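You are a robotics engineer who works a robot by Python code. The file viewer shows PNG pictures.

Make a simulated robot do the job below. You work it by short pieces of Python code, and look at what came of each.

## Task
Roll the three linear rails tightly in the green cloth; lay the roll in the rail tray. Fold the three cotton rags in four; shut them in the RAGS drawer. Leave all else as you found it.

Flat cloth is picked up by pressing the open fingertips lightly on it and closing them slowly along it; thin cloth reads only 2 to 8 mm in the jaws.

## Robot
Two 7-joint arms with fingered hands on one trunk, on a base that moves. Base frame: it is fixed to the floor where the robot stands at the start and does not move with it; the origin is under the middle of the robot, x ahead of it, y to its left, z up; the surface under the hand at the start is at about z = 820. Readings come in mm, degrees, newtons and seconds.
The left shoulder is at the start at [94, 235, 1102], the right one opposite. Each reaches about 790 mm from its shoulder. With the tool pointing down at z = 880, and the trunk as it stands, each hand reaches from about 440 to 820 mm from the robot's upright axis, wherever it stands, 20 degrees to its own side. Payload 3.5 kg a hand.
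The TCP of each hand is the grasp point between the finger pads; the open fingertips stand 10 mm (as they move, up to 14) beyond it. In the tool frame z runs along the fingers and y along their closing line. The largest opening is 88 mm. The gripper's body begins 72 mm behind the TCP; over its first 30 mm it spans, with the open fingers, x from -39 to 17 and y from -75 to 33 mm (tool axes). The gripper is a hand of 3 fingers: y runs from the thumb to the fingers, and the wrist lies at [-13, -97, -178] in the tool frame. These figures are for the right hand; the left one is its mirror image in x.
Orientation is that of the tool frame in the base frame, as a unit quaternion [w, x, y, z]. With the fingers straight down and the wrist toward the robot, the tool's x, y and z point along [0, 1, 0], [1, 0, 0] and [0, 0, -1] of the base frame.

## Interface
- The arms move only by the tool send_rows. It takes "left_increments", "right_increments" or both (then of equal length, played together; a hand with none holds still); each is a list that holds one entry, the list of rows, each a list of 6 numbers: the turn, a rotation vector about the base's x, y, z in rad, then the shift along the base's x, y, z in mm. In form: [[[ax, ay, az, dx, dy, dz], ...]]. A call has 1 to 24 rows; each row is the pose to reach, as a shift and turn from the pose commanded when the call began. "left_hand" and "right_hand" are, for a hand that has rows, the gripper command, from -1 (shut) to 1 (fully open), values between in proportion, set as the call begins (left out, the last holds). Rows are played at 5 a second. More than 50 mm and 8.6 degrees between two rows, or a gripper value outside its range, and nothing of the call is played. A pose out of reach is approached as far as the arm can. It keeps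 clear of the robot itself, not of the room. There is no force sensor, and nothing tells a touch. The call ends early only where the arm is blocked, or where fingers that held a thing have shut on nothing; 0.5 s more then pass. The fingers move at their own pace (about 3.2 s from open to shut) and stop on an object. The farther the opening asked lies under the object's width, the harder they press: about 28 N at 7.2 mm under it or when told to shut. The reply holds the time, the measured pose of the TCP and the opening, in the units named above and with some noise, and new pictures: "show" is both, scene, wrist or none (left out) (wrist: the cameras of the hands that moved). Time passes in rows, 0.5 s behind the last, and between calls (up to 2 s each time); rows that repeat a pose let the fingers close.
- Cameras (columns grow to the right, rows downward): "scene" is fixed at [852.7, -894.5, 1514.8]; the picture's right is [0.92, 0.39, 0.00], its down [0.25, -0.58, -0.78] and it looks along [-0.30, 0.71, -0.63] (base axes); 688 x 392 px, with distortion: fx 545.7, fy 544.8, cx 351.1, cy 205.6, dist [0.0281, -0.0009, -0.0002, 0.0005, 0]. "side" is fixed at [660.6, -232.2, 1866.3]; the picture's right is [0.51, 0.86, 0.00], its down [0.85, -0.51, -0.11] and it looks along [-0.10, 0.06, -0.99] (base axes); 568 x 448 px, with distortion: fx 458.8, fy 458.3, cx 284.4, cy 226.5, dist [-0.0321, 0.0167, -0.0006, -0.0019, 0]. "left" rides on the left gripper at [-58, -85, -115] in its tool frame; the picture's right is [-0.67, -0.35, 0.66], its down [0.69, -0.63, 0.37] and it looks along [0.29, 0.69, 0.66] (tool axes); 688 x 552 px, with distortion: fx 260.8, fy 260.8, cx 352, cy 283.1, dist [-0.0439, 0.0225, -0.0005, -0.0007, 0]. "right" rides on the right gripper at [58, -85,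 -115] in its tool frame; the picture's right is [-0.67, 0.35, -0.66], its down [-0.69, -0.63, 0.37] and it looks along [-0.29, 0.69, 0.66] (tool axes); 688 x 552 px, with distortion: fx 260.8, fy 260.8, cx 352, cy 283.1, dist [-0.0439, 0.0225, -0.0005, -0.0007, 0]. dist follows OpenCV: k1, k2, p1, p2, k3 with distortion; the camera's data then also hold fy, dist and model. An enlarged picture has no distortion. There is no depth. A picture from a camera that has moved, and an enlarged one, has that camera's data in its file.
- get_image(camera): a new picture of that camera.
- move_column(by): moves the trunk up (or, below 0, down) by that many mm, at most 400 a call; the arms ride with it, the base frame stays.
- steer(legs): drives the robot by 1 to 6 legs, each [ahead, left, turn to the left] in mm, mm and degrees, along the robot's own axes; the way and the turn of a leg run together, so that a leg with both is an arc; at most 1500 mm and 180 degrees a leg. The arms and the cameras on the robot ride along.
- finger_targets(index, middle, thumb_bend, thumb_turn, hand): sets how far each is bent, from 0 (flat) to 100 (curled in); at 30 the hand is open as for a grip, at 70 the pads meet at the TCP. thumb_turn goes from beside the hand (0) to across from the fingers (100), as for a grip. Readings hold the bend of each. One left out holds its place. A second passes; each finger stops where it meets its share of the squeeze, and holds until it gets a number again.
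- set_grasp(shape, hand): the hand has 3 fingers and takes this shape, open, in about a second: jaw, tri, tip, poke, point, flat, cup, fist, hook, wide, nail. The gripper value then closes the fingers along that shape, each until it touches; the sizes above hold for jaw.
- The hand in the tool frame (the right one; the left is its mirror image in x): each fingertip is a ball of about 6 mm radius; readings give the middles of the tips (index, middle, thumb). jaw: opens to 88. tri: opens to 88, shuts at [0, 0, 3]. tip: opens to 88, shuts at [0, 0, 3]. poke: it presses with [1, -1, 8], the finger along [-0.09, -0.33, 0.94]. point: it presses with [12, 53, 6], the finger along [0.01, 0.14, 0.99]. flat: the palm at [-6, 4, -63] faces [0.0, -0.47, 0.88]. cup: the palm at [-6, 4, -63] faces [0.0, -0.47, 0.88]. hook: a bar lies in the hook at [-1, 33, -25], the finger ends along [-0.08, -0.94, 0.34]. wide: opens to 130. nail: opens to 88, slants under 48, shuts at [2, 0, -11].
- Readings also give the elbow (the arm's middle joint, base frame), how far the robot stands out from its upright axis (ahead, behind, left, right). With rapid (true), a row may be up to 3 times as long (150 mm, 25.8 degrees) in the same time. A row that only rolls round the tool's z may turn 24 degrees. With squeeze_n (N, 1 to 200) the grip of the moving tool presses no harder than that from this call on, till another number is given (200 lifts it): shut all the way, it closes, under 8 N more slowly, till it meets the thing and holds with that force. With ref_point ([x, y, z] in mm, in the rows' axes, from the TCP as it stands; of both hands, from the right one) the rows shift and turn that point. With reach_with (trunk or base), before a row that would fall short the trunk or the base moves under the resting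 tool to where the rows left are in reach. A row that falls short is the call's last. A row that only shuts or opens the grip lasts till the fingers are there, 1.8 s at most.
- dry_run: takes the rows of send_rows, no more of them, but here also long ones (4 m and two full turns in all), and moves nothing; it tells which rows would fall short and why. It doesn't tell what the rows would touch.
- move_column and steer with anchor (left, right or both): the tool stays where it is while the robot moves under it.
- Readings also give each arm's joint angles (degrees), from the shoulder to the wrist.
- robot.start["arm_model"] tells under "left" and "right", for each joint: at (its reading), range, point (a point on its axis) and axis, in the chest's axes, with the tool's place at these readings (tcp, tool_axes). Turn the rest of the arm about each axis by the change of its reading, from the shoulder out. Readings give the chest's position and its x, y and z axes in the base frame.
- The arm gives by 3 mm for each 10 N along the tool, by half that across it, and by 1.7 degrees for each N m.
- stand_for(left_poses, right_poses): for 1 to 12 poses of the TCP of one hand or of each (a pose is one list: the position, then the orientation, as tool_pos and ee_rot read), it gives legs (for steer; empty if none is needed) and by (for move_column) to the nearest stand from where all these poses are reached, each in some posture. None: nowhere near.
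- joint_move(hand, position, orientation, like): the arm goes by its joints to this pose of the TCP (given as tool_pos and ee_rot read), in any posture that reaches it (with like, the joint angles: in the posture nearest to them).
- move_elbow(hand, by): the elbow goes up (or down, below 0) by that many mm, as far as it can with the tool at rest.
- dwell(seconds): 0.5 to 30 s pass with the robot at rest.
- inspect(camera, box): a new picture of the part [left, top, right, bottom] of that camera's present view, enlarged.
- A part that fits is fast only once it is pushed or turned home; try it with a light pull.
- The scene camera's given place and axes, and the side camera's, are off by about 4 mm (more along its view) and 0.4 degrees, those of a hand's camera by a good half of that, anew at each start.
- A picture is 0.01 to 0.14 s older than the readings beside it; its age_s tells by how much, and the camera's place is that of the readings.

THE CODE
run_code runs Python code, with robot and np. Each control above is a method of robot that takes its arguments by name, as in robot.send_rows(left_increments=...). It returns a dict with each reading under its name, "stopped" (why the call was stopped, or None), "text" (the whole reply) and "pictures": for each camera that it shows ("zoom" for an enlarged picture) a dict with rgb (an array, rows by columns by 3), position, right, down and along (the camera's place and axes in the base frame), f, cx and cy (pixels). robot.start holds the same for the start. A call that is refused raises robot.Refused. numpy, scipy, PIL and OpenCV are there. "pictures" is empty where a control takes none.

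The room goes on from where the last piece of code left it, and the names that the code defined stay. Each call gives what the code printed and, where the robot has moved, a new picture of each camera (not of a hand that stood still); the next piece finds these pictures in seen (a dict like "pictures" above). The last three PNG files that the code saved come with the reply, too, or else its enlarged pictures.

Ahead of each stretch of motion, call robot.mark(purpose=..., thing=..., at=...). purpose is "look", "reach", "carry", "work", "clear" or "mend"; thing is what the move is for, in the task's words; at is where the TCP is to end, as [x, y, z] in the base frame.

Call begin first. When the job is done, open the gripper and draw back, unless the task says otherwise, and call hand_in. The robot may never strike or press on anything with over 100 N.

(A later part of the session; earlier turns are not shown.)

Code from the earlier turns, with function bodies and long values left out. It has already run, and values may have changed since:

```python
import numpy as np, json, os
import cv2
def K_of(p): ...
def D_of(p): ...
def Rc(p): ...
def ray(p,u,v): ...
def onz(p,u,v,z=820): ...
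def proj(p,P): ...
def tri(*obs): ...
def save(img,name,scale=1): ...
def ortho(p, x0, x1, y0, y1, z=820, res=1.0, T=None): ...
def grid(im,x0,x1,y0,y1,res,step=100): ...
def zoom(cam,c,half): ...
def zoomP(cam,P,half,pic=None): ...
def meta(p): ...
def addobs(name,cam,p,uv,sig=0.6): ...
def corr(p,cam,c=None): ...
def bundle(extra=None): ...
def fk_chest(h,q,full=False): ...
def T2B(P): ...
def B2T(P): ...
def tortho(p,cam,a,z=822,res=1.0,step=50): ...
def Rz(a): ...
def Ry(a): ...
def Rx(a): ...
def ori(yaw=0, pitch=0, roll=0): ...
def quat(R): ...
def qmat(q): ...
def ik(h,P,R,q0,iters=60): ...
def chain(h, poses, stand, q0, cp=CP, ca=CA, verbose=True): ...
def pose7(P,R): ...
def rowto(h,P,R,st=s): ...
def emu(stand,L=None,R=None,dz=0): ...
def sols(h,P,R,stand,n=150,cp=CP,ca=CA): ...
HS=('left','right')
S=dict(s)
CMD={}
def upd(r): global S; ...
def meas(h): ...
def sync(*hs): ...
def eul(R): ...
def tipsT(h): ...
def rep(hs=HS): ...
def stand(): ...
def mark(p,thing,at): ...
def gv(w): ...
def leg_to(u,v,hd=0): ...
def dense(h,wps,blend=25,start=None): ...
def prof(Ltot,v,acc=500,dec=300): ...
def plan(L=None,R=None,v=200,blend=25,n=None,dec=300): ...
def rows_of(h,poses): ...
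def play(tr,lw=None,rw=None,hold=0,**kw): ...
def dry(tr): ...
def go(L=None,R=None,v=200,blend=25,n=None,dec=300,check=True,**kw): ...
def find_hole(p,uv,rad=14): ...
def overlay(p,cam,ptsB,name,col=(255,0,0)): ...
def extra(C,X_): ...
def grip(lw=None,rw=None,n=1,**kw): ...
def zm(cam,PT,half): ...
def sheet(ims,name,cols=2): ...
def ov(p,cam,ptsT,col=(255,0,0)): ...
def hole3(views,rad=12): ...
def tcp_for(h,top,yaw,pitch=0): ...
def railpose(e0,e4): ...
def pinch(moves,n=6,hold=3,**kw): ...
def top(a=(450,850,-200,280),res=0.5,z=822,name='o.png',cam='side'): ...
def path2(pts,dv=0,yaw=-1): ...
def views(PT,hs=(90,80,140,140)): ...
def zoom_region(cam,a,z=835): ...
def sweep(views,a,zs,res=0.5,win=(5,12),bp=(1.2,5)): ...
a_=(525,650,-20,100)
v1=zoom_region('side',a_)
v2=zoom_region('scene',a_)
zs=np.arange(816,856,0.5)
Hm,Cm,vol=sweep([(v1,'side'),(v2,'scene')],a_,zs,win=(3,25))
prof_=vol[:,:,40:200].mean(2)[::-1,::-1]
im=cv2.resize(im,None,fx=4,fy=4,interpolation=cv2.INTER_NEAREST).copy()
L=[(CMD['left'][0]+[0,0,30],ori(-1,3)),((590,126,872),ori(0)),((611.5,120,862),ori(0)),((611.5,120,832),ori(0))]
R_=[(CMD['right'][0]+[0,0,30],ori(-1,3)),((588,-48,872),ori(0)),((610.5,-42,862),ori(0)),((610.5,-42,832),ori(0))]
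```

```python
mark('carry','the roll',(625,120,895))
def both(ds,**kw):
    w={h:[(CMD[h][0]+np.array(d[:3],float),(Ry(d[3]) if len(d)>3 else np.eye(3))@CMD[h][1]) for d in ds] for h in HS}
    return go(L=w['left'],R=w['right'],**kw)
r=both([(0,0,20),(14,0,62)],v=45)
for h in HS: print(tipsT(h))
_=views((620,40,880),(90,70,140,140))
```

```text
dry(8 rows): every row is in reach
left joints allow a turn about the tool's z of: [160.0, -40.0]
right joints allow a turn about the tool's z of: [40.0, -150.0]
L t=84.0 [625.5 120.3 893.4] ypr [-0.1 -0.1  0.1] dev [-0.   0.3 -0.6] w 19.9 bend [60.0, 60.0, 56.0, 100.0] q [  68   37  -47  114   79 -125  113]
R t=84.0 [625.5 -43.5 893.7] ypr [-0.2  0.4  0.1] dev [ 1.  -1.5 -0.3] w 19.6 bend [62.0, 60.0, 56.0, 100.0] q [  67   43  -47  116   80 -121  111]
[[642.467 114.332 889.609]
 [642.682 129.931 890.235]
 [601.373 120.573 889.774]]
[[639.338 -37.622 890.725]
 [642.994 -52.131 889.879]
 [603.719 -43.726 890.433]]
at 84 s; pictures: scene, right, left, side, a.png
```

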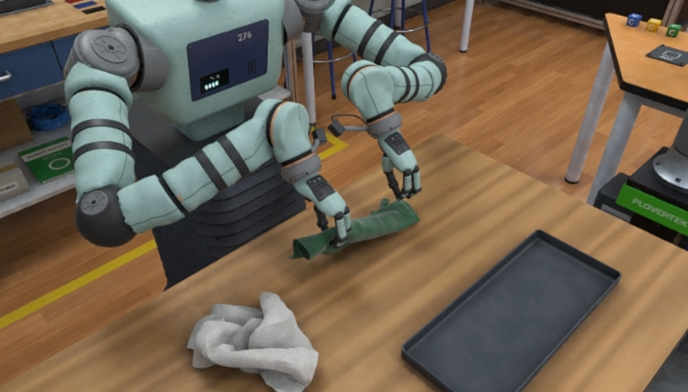

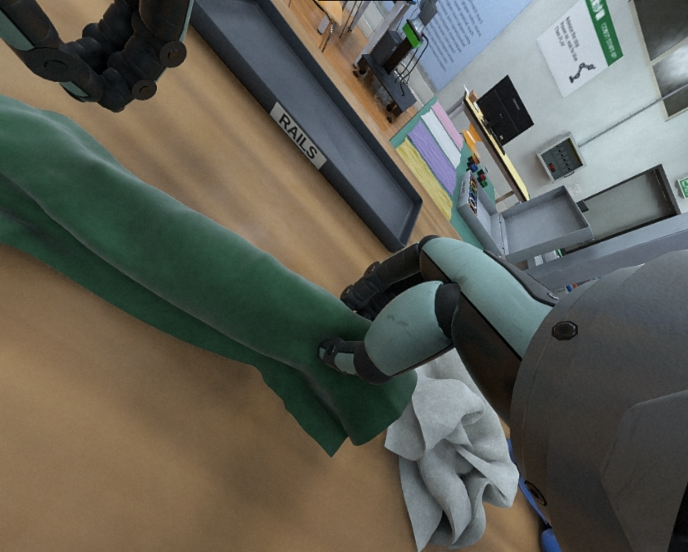

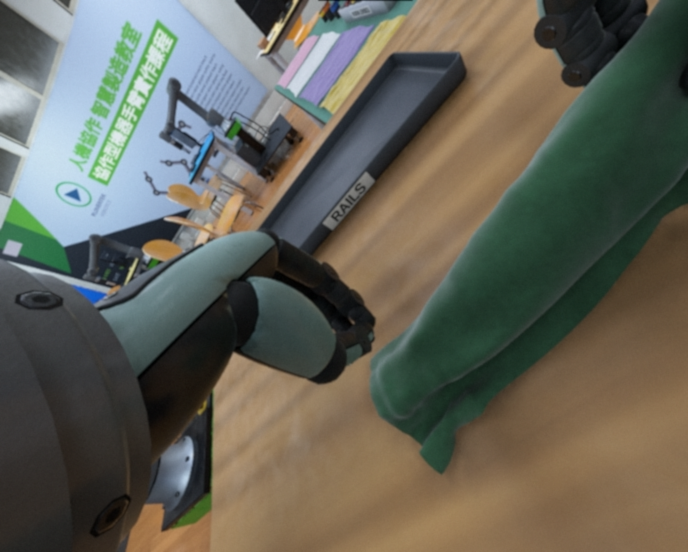

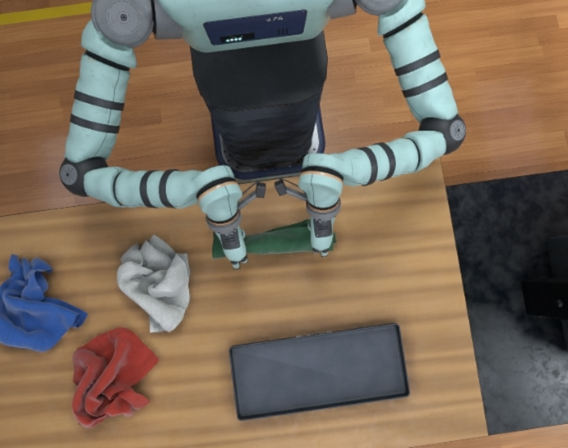

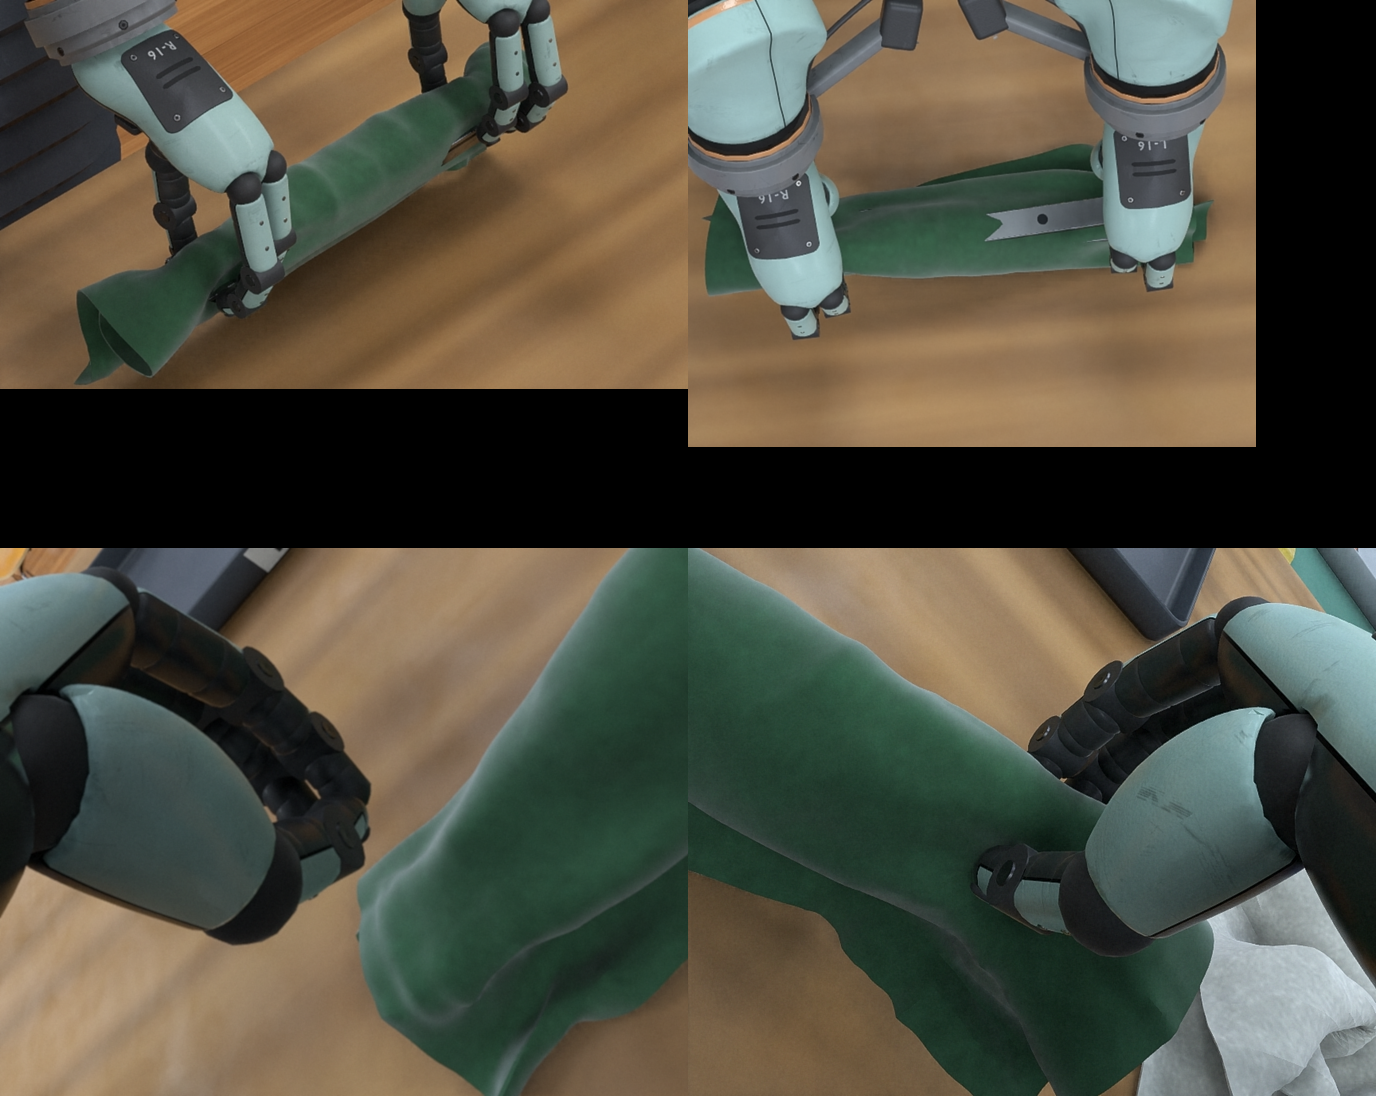

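```python
r=upd(robot.get_image(camera='side'));print(r['text']);rep()
a=zm('scene',(615,40,850),90);c=zm('side',(615,40,850),70);b=zm('left',(610,110,835),120);d=zm('right',(610,40,850),200)
sheet([a,c,b,d],'a.png')
```

```text
taken
L t=84.0 [625.5 120.3 893.4] ypr [-0.1 -0.1  0.1] dev [-0.   0.3 -0.6] w 19.9 bend [60.0, 60.0, 56.0, 100.0] q [  68   37  -47  114   79 -125  113]
R t=84.0 [625.5 -43.5 893.7] ypr [-0.2  0.4  0.1] dev [ 1.  -1.5 -0.3] w 19.6 bend [62.0, 60.0, 56.0, 100.0] q [  67   43  -47  116   80 -121  111]
at 85 s; pictures: a.png
```

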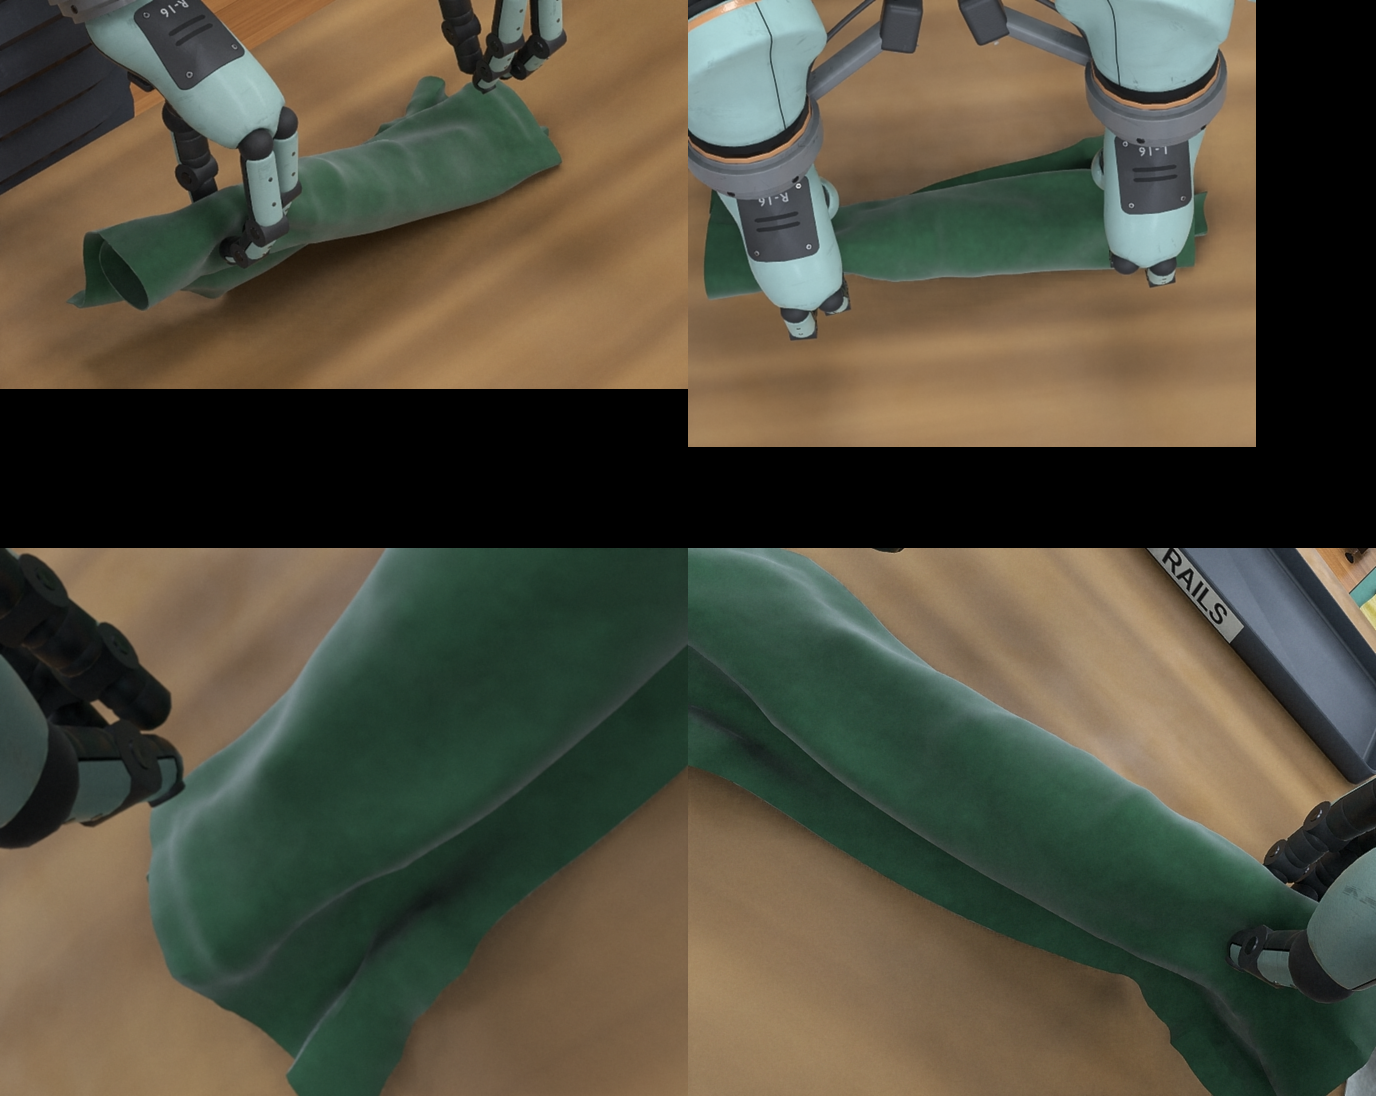

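```python
t=robot.dry_run(left_increments=[[[0,0,0,0,0,0]]],right_increments=[[[0,0,0,0,0,0]]])['text'];print(t)
f1=zm('right',(625,120,910),70);f2=zm('scene',(625,120,915),45);f3=zm('left',(625,-43,900),100);f4=zm('scene',(625,-43,905),45)
sheet([f1,f2,f3,f4],'a.png')
im=top((520,680,-140,220),res=0.3,z=850,name='o.png')
```

```text
every row is in reach
left fingertips at the last pose, as now bent (base frame): [[626.0, -140.0, 890.0], [632.0, -126.0, 890.0], [616.0, -130.0, 891.0]]
right fingertips at the last pose, as now bent (base frame): [[570.0, -281.0, 891.0], [565.0, -296.0, 891.0], [544.0, -276.0, 892.0]]
at 85 s; pictures: scene, right, left, side, a.png, o.png
```

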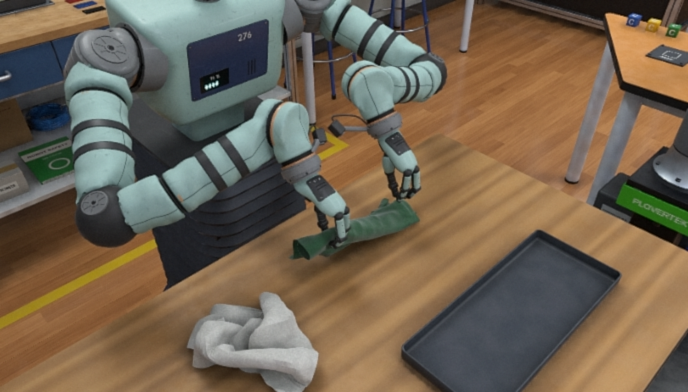

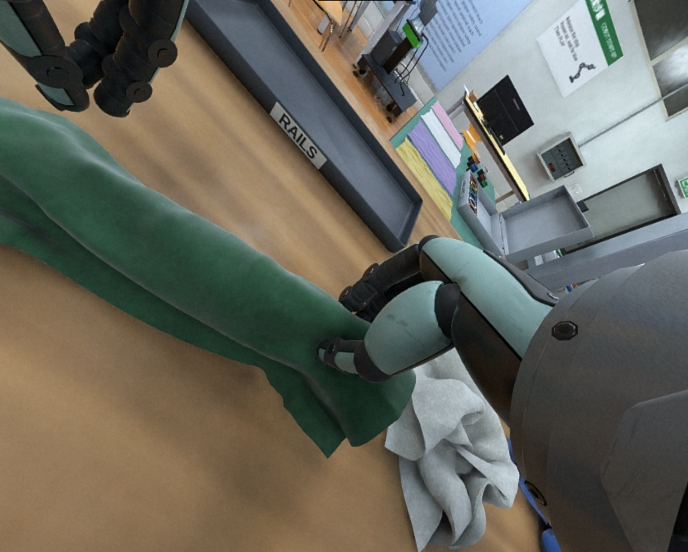

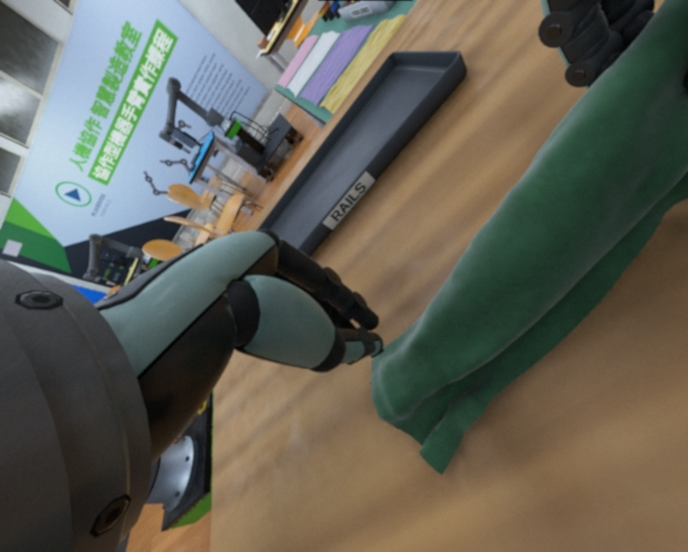

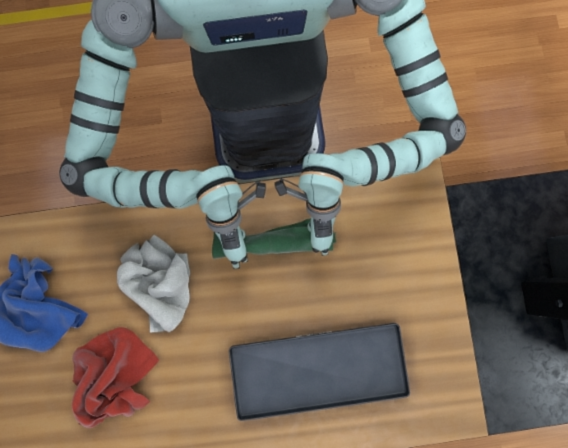

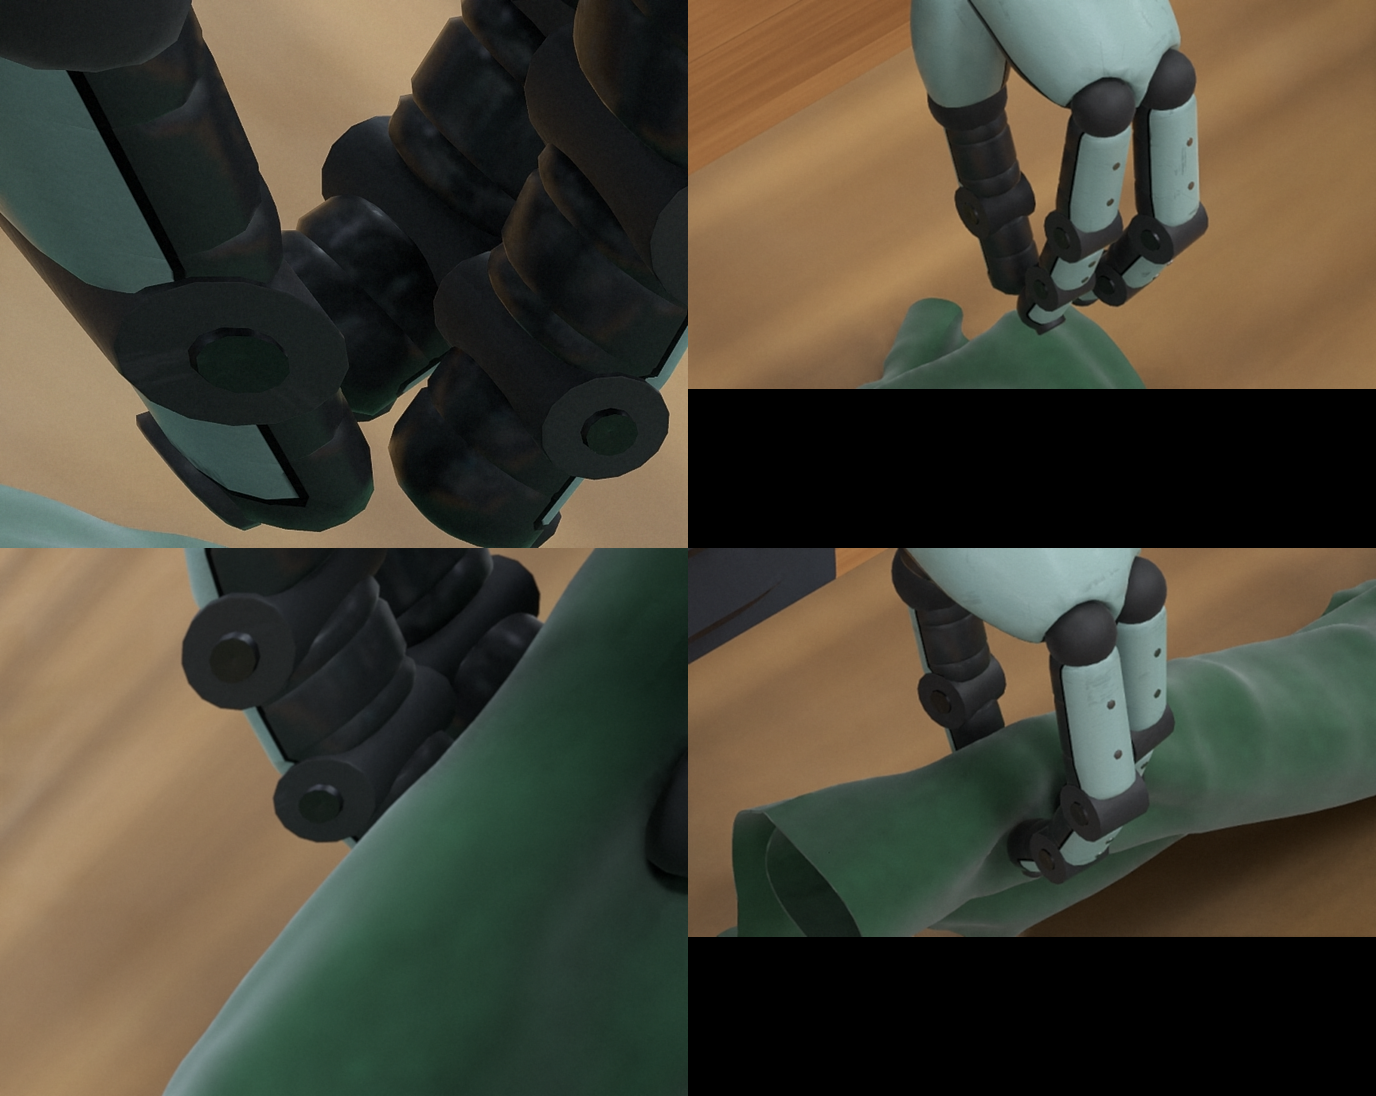

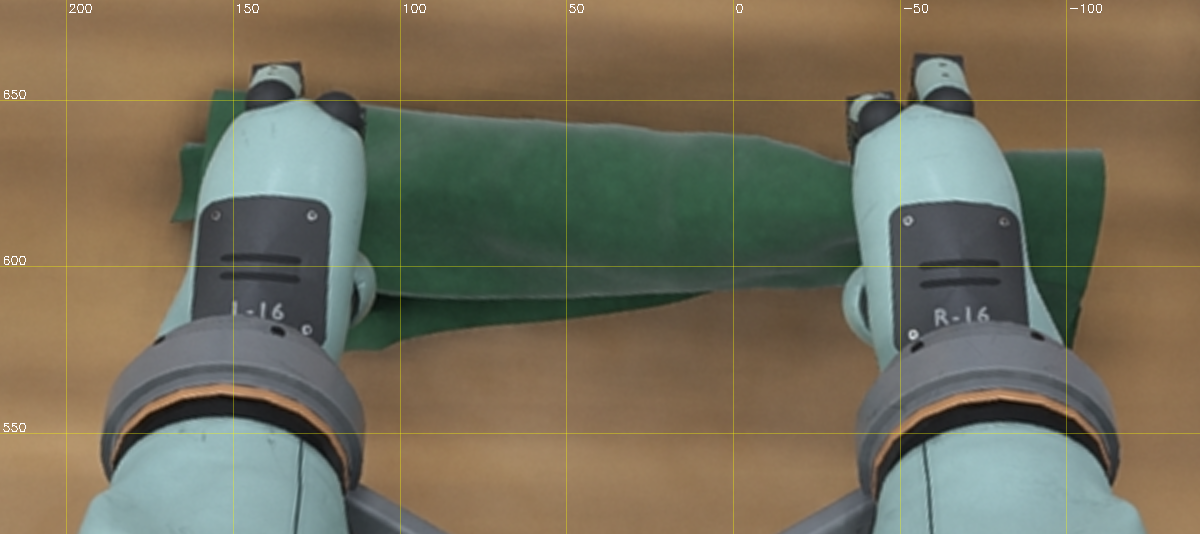

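```python
def onv(p,cam,uv,v0):
    q=corr(p,cam);o=B2T(q['position']);d=B2T(ray(q,*uv));return o+d*(v0-o[1])/d[1]
P,R=meas('left')
for n,uv,v0 in [('PIP',(375,238),108),('DIP',(356,288),109),('MCP',(415,108),114),('thIP',(282,211),112),('thMCP',(278,105),120)]:
    print(n,np.round(R.T@(onv(f2,'scene',uv,v0)-P),1))
print('DIP tri',R.T@(B2T(tri((corr(f1,'right'),610,431),(corr(f2,'scene'),356,288))[0])-P),'thIP',R.T@(B2T(tri((corr(f1,'right'),240,362),(corr(f2,'scene'),282,211))[0])-P))
print(B2T([[570,-281,891],[565,-296,891],[544,-276,892]]))
# height profile along the roll
a_=(580,660,-20,130)
v1=zoom_region('side',a_,860);v2=zoom_region('scene',a_,860)
zs=np.arange(825,915,0.5)
Hm,Cm,vol=sweep([(v1,'side'),(v2,'scene')],a_,zs,win=(10,4))
pr=vol[:,60:110,:].mean(1)[::-1]
im=cv2.applyColorMap(np.clip(pr*500,0,255).astype(np.uint8),cv2.COLORMAP_JET)[:,:,::-1]
im=cv2.resize(im,None,fx=3,fy=3,interpolation=cv2.INTER_NEAREST).copy()
for v in range(-10,130,20): cv2.putText(im,str(v),(int((130-v)*6)-8,12),0,0.4,(255,255,255),1)
for z in range(830,915,10): cv2.putText(im,str(z),(0,int((914.5-z)*6)+4),0,0.4,(255,255,255),1)
save(im,'a.png')
for roll in(-15,-20,-25,-30):
    tr=plan(L=[((622,75,905),ori(0,0,roll)),((622,45,893),ori(0,0,roll)),((622,31,848),ori(0,0,roll))]);print(roll,end=' ');dry(tr)
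```

```text
PIP [-12.3  18.6 -27.3]
DIP [-11.3  13.1  -8.8]
MCP [ -6.2  22.7 -63.7]
thIP [ -8.3 -13.9 -15.4]
thMCP [ -0.3 -23.9 -37.5]
DIP tri [-11.407  12.92   -8.271] thIP [ -7.818 -14.574 -14.389]
[[634.447 -36.57  891.   ]
 [635.69  -52.333 891.   ]
 [608.555 -42.101 892.   ]]
-15 dry(7 rows): every row is in reach
-20 dry(8 rows): every row is in reach
-25 dry(8 rows): every row is in reach
-30 dry(9 rows): every row is in reach
at 85 s; pictures: scene, side, a.png
```

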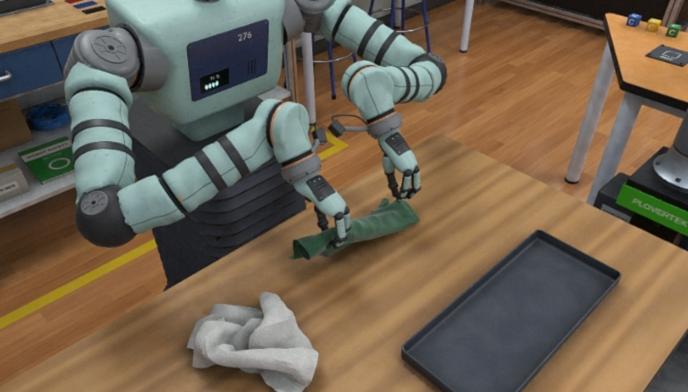

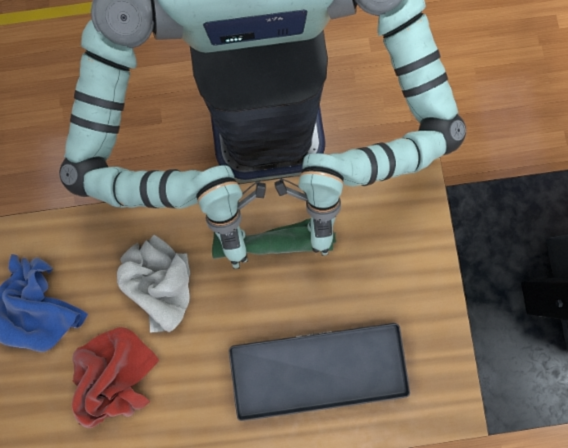

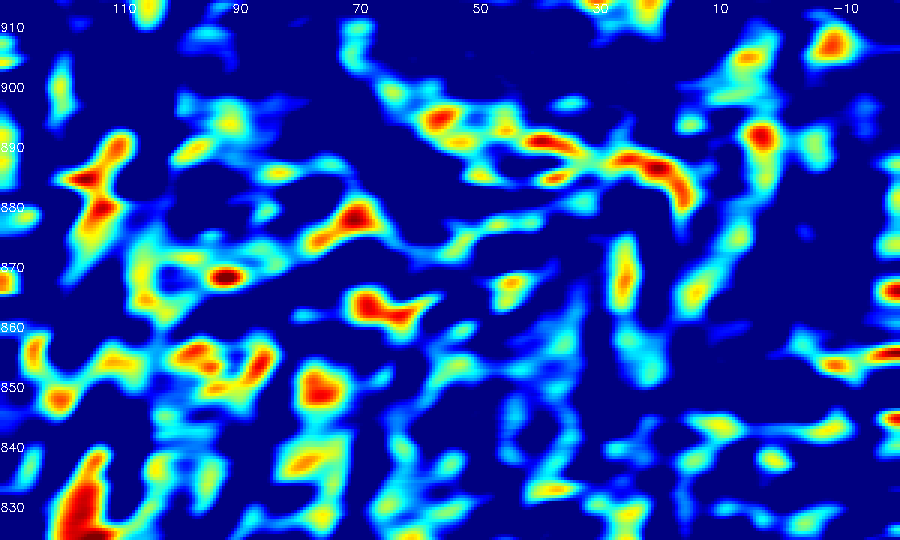

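```python
def body_pts(h,P,R):
    sx=-1 if h=='left' else 1
    cam=np.array([58*sx,-85,-115.]);al=np.array([-0.29*sx,0.69,0.66])
    pts=[(cam-14*al,20),(0.5*(cam-14*al)+0.5*np.array([15*sx,-65,-120]),10),(np.array([-8*sx,-55,-122.]),42),(np.array([-13*sx,-97,-178.]),46),(np.array([-3*sx,-10,-80.]),28),(np.array([0,0,-30.]),24)]
    return [(P+R@p,r) for p,r in pts]
def clear2(PL,RL,PR,RR):
    return min(np.linalg.norm(a-b)-ra-rb for a,ra in body_pts('left',PL,RL) for b,rb in body_pts('right',PR,RR))
print('now',clear2(*CMD['left'],*CMD['right']))
COM=np.array([618,33.5,860.])
for roll,pitch in[(-20,0),(-28,-10),(-30,-10),(-33,-8),(-25,-15)]:
    Rg=ori(-2,pitch,roll);Pg=COM+19*Rg[:,2]+[0,-1,0];Pa=Pg-52*Rg[:,2]
    tr=plan(L=[(Pa,Rg),(Pg,Rg)])
    print(roll,pitch,Pg,Pa,np.round([clear2(p,R,*CMD['right']) for p,R in tr['left']]))
```

```text
now -2.10680272133272
-20 0 [617.773  26.006 842.146] [618.394  43.78  891.01 ] [ -5. -11. -18. -25. -22.  -7.  -1.]
-28 -10 [620.6    23.484 843.479] [613.484  48.16  888.695] [-2. -2.  1.  4.  9. 10. 17. 22.]
-30 -10 [620.524  22.906 843.795] [613.616  49.163 888.145] [-2. -1.  2.  5. 10. 13. 13. 19. 22.]
-33 -8 [619.855  22.081 844.22 ] [614.778  50.597 887.407] [-2.  0.  4.  8. 13. 17. 12. 17. 19.]
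-25 -15 [622.174  24.32  843.367] [610.751  46.708 888.889] [-3. -3.  1.  8. 17. 21. 30. 34.]
at 85 s; pictures: none, as the robot has not moved
```

```python
Rg=ori(-2,-11,-28);Pg=COM+19*Rg[:,2]+[0,1.0,0];Pa=Pg-54*Rg[:,2];print(Pg,Pa)
mark('mend','the roll',Pg)
r=go(L=[((620,95,903),ori(-1,-6,-16)),(Pa,Rg)],v=120,n=10,lw=70)
r=go(L=[(Pg,Rg)],v=90,dec=200)
rep();print(tipsT('left'),tipsT('right'))
a=zm('scene',(615,40,850),80);c=zm('side',(615,40,850),70);b=zm('left',meas('left')[0],140);d=zm('right',(610,30,850),140)
sheet([a,c,b,d],'a.png')
```

```text
[620.888  25.474 843.532] [612.68   51.127 890.335]
dry(10 rows): every row is in reach
left joints allow a turn about the tool's z of: [50.0, -50.0]
L t=87.4 [612.4  51.6 889.8] ypr [ -2.  -10.9 -27.9] dev [-0.3  0.5 -0.5] w 69.3 bend [39.0, 38.0, 38.0, 99.0] q [ 52  33 -42 121  48 -90 103]
dry(5 rows): every row is in reach
left joints allow a turn about the tool's z of: [250.0, -30.0]
L t=88.8 [620.5  25.5 842.5] ypr [ -2.  -10.9 -27.9] dev [-0.4  0.  -1. ] w 69.3 bend [39.0, 38.0, 38.0, 99.0] q [ 50  28 -46 113  38 -83 100]
L t=88.8 [620.5  25.5 842.5] ypr [ -2.  -10.9 -27.9] dev [-0.4  0.  -1. ] w 69.3 bend [39.0, 38.0, 38.0, 99.0] q [ 50  28 -46 113  38 -83 100]
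R t=88.8 [624.8 -42.9 893.1] ypr [-0.2  0.2  0.1] dev [ 0.3 -0.9 -0.9] w 10.8 bend [68.0, 65.0, 62.0, 100.0] q [  67   43  -47  116   80 -121  111]
[[659.279  17.532 850.014]
 [662.244  31.094 843.464]
 [579.521  25.484 832.278]] [[633.371 -37.263 889.484]
 [635.631 -52.67  889.842]
 [609.362 -43.304 891.751]]
at 89 s; pictures: scene, left, side, a.png
```

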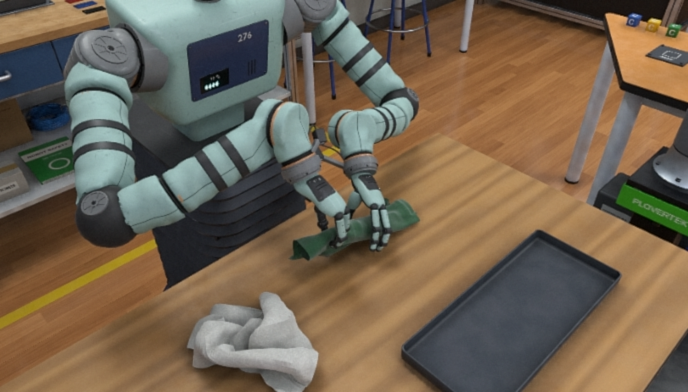

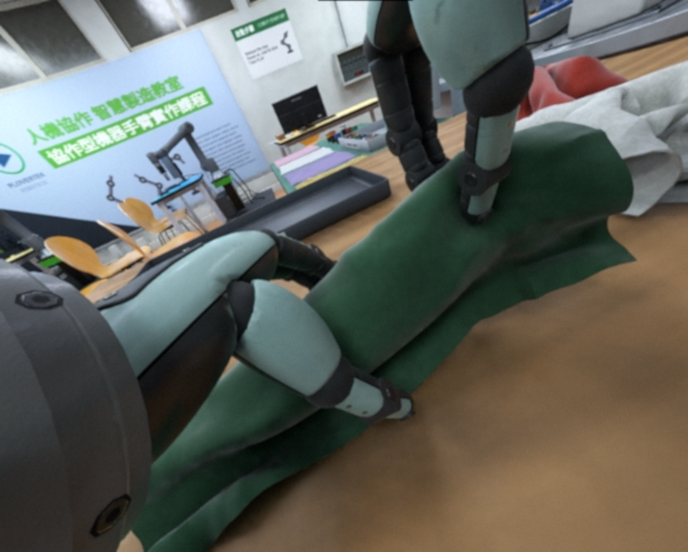

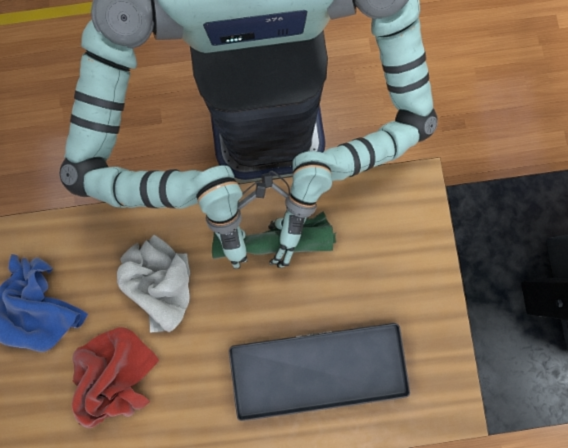

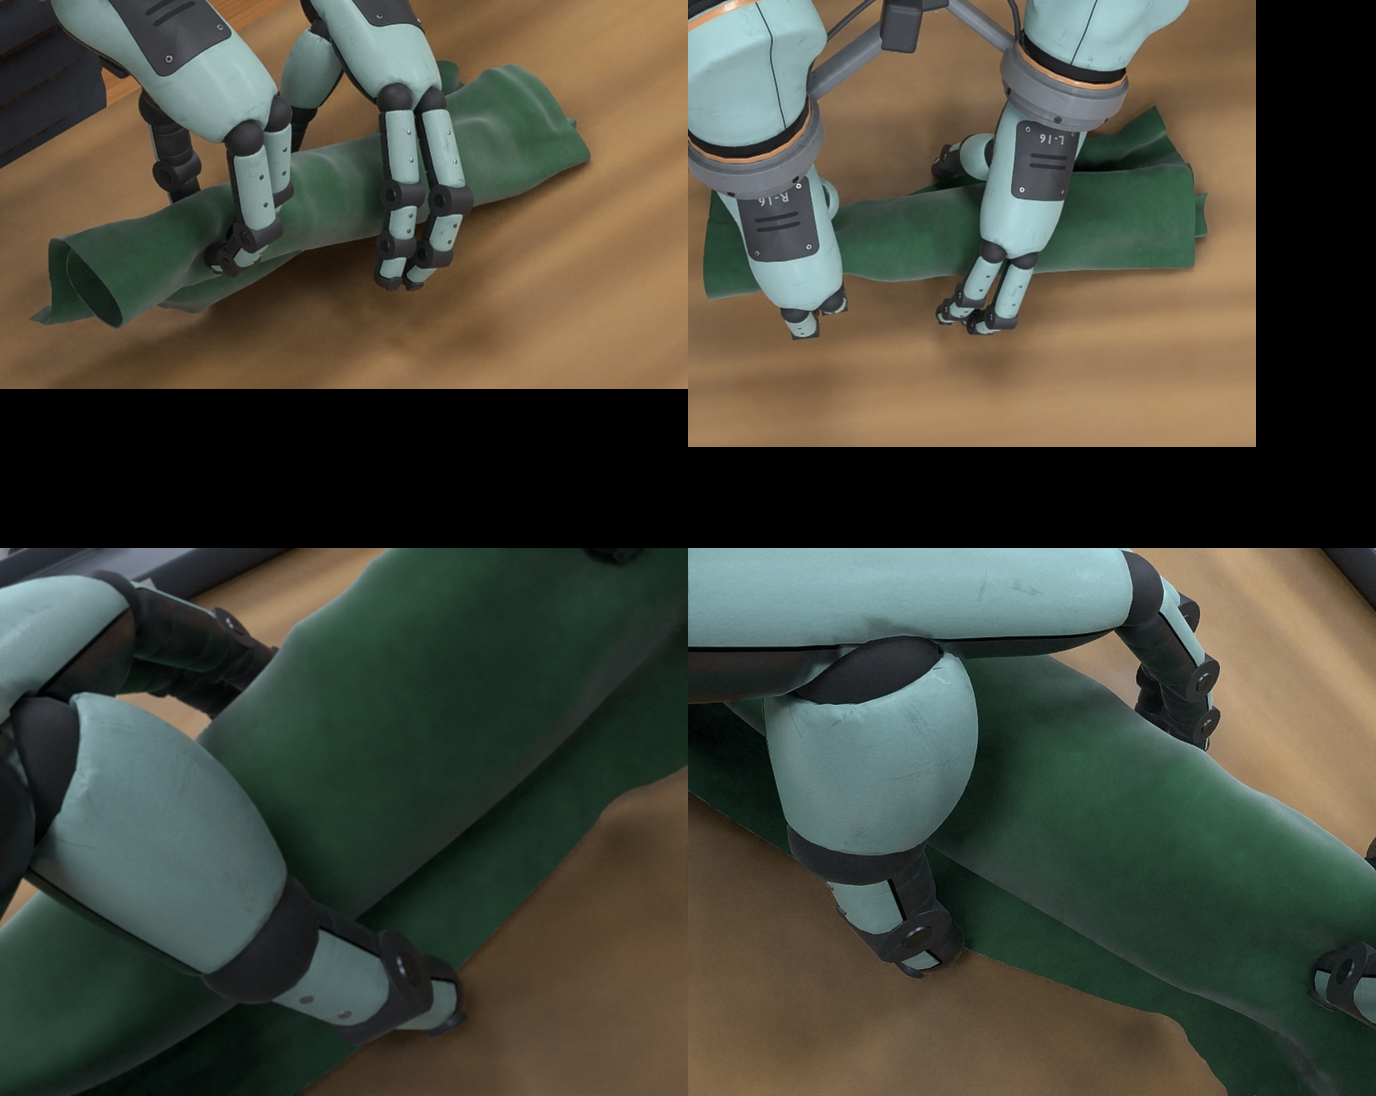

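```python
r=grip(lw=0,n=10,squeeze_n=24)
rep();print(tipsT('left'),S['left_fingertips'])
a=zm('scene',(615,40,850),80);c=zm('side',(615,40,850),70);b=zm('left',meas('left')[0],140);d=zm('right',(610,30,850),140)
sheet([a,c,b,d],'a.png')
```

```text
left joints allow a turn about the tool's z of: [250.0, -30.0]
L t=94.0 [620.5  24.5 840.9] ypr [ -2.  -10.9 -28. ] dev [-0.4 -0.9 -2.6] w 11.5 bend [67.0, 71.0, 62.0, 100.0] q [ 50  28 -46 113  38 -82 100]
L t=94.0 [620.5  24.5 840.9] ypr [ -2.  -10.9 -28. ] dev [-0.4 -0.9 -2.6] w 11.5 bend [67.0, 71.0, 62.0, 100.0] q [ 50  28 -46 113  38 -82 100]
R t=94.0 [624.7 -42.2 893.9] ypr [-0.1  0.4  0.3] dev [ 0.2 -0.2 -0.1] w 10.5 bend [68.0, 66.0, 62.0, 100.0] q [  68   43  -47  116   80 -121  111]
[[630.572  20.726 842.53 ]
 [624.973  29.405 835.075]
 [610.269  23.404 839.984]] [[-2.9, 10.3, 1.9], [7.5, 3.1, 3.4], [-1.8, -10.2, -0.2]]
at 94 s; pictures: scene, left, side, a.png
```

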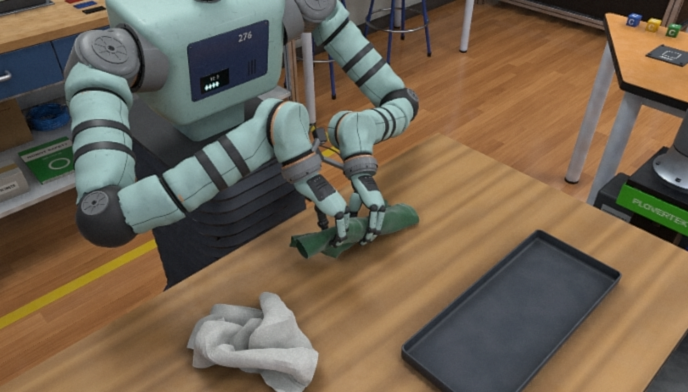

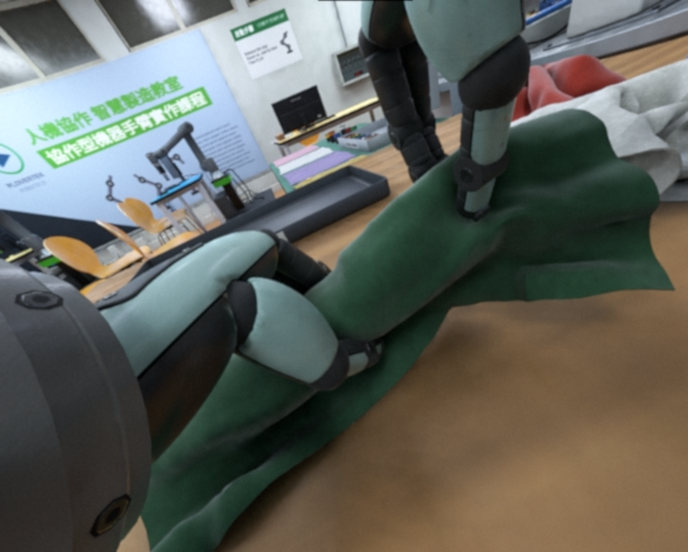

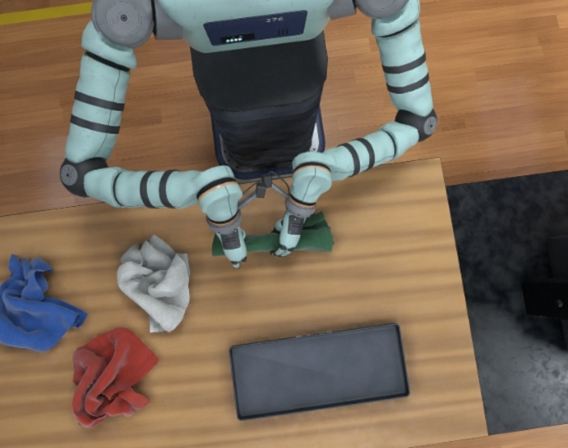

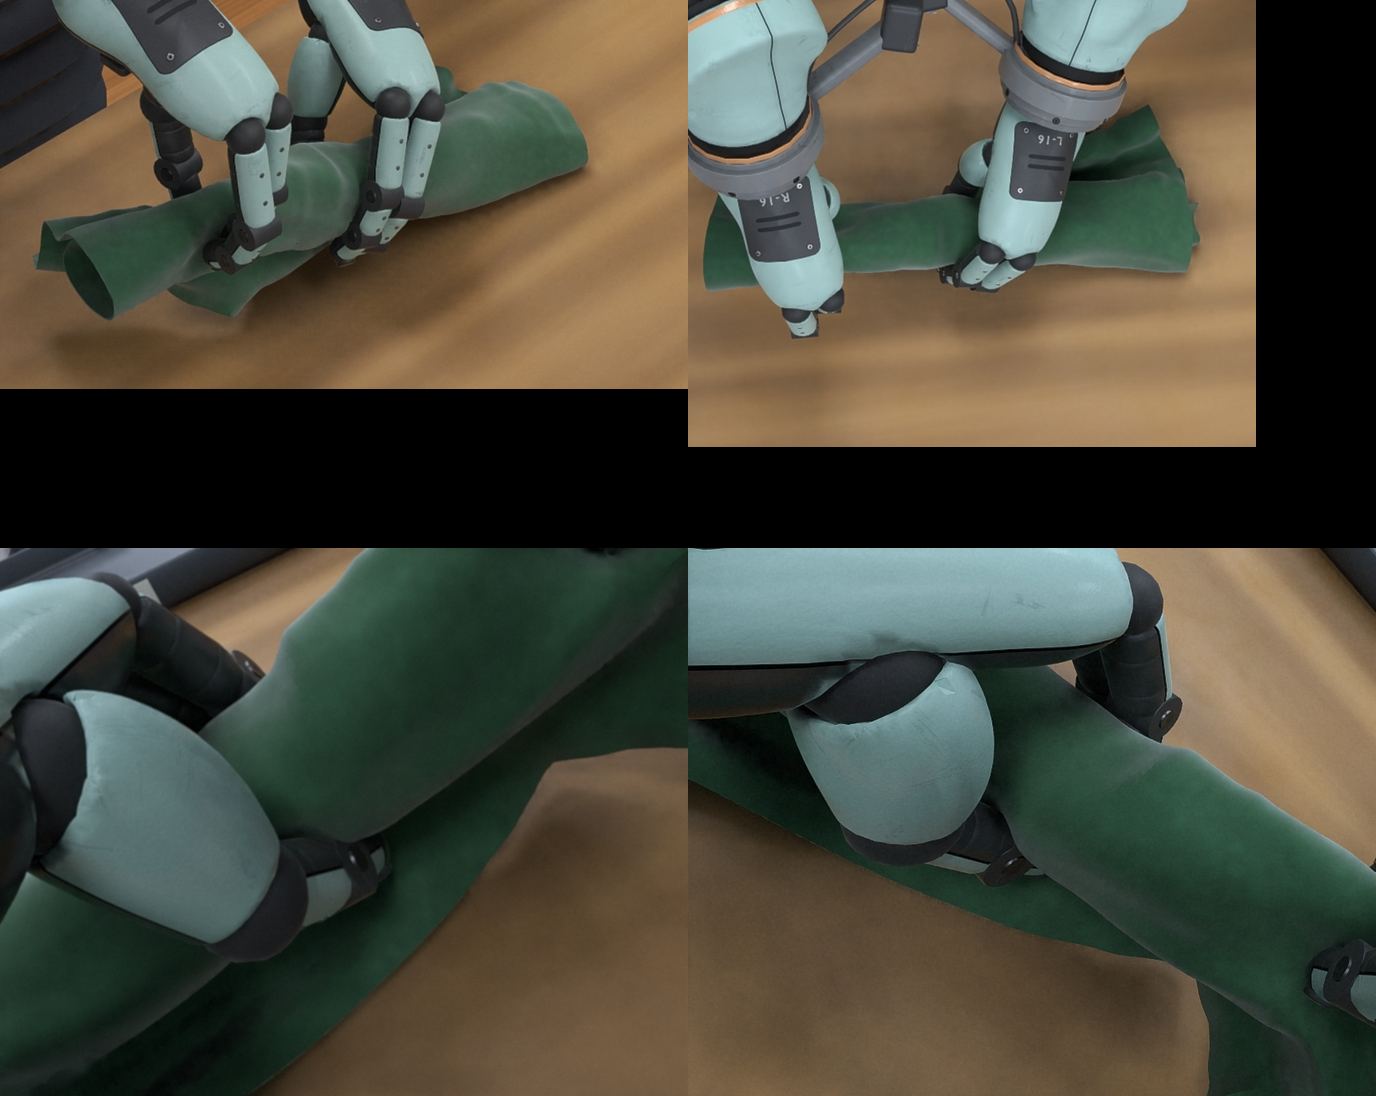

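```python
mark('clear','the roll',(620,-150,950))
r=grip(rw=52,squeeze_n=200)
r=go(R=[(CMD['right'][0]+[0,-12,32],ori(0)),((620,-170,950),ori(0))],v=180,blend=20)
rep();print(tipsT('left'),S['left_fingertips'])
a=zm('scene',(615,40,850),80);c=zm('side',(615,40,850),70);b=zm('left',meas('left')[0],200);d=zm('right',(610,-20,850),140)
sheet([a,c,b,d],'a.png')
```

```text
right joints allow a turn about the tool's z of: [40.0, -150.0]
R t=95.8 [625.  -42.9 893.3] ypr [-0.2  0.4  0.1] dev [ 0.5 -0.9 -0.7] w 54.2 bend [46.0, 47.0, 44.0, 99.0] q [  67   43  -47  116   80 -121  111]
dry(7 rows): every row is in reach
right joints allow a turn about the tool's z of: [50.0, -120.0]
R t=98.2 [ 620.8 -170.9  949.3] ypr [-0.2  0.4  0.1] dev [ 0.8 -0.9 -0.7] w 52.5 bend [46.0, 47.0, 46.0, 99.0] q [  59   64  -29  122   91 -113   94]
L t=98.2 [620.6  24.8 841. ] ypr [ -1.9 -10.9 -28.1] dev [-0.3 -0.7 -2.5] w 9.8 bend [71.0, 72.0, 64.0, 100.0] q [ 50  28 -46 113  38 -82 100]
R t=98.2 [ 620.8 -170.9  949.3] ypr [-0.2  0.4  0.1] dev [ 0.8 -0.9 -0.7] w 52.5 bend [46.0, 47.0, 46.0, 99.0] q [  59   64  -29  122   91 -113   94]
[[628.092  22.07  843.575]
 [621.388  30.079 836.955]
 [616.154  23.41  842.83 ]] [[-2.7, 7.9, 0.2], [6.6, -0.2, 1.1], [-2.6, -4.0, -1.6]]
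at 98 s; pictures: scene, right, side, a.png
```

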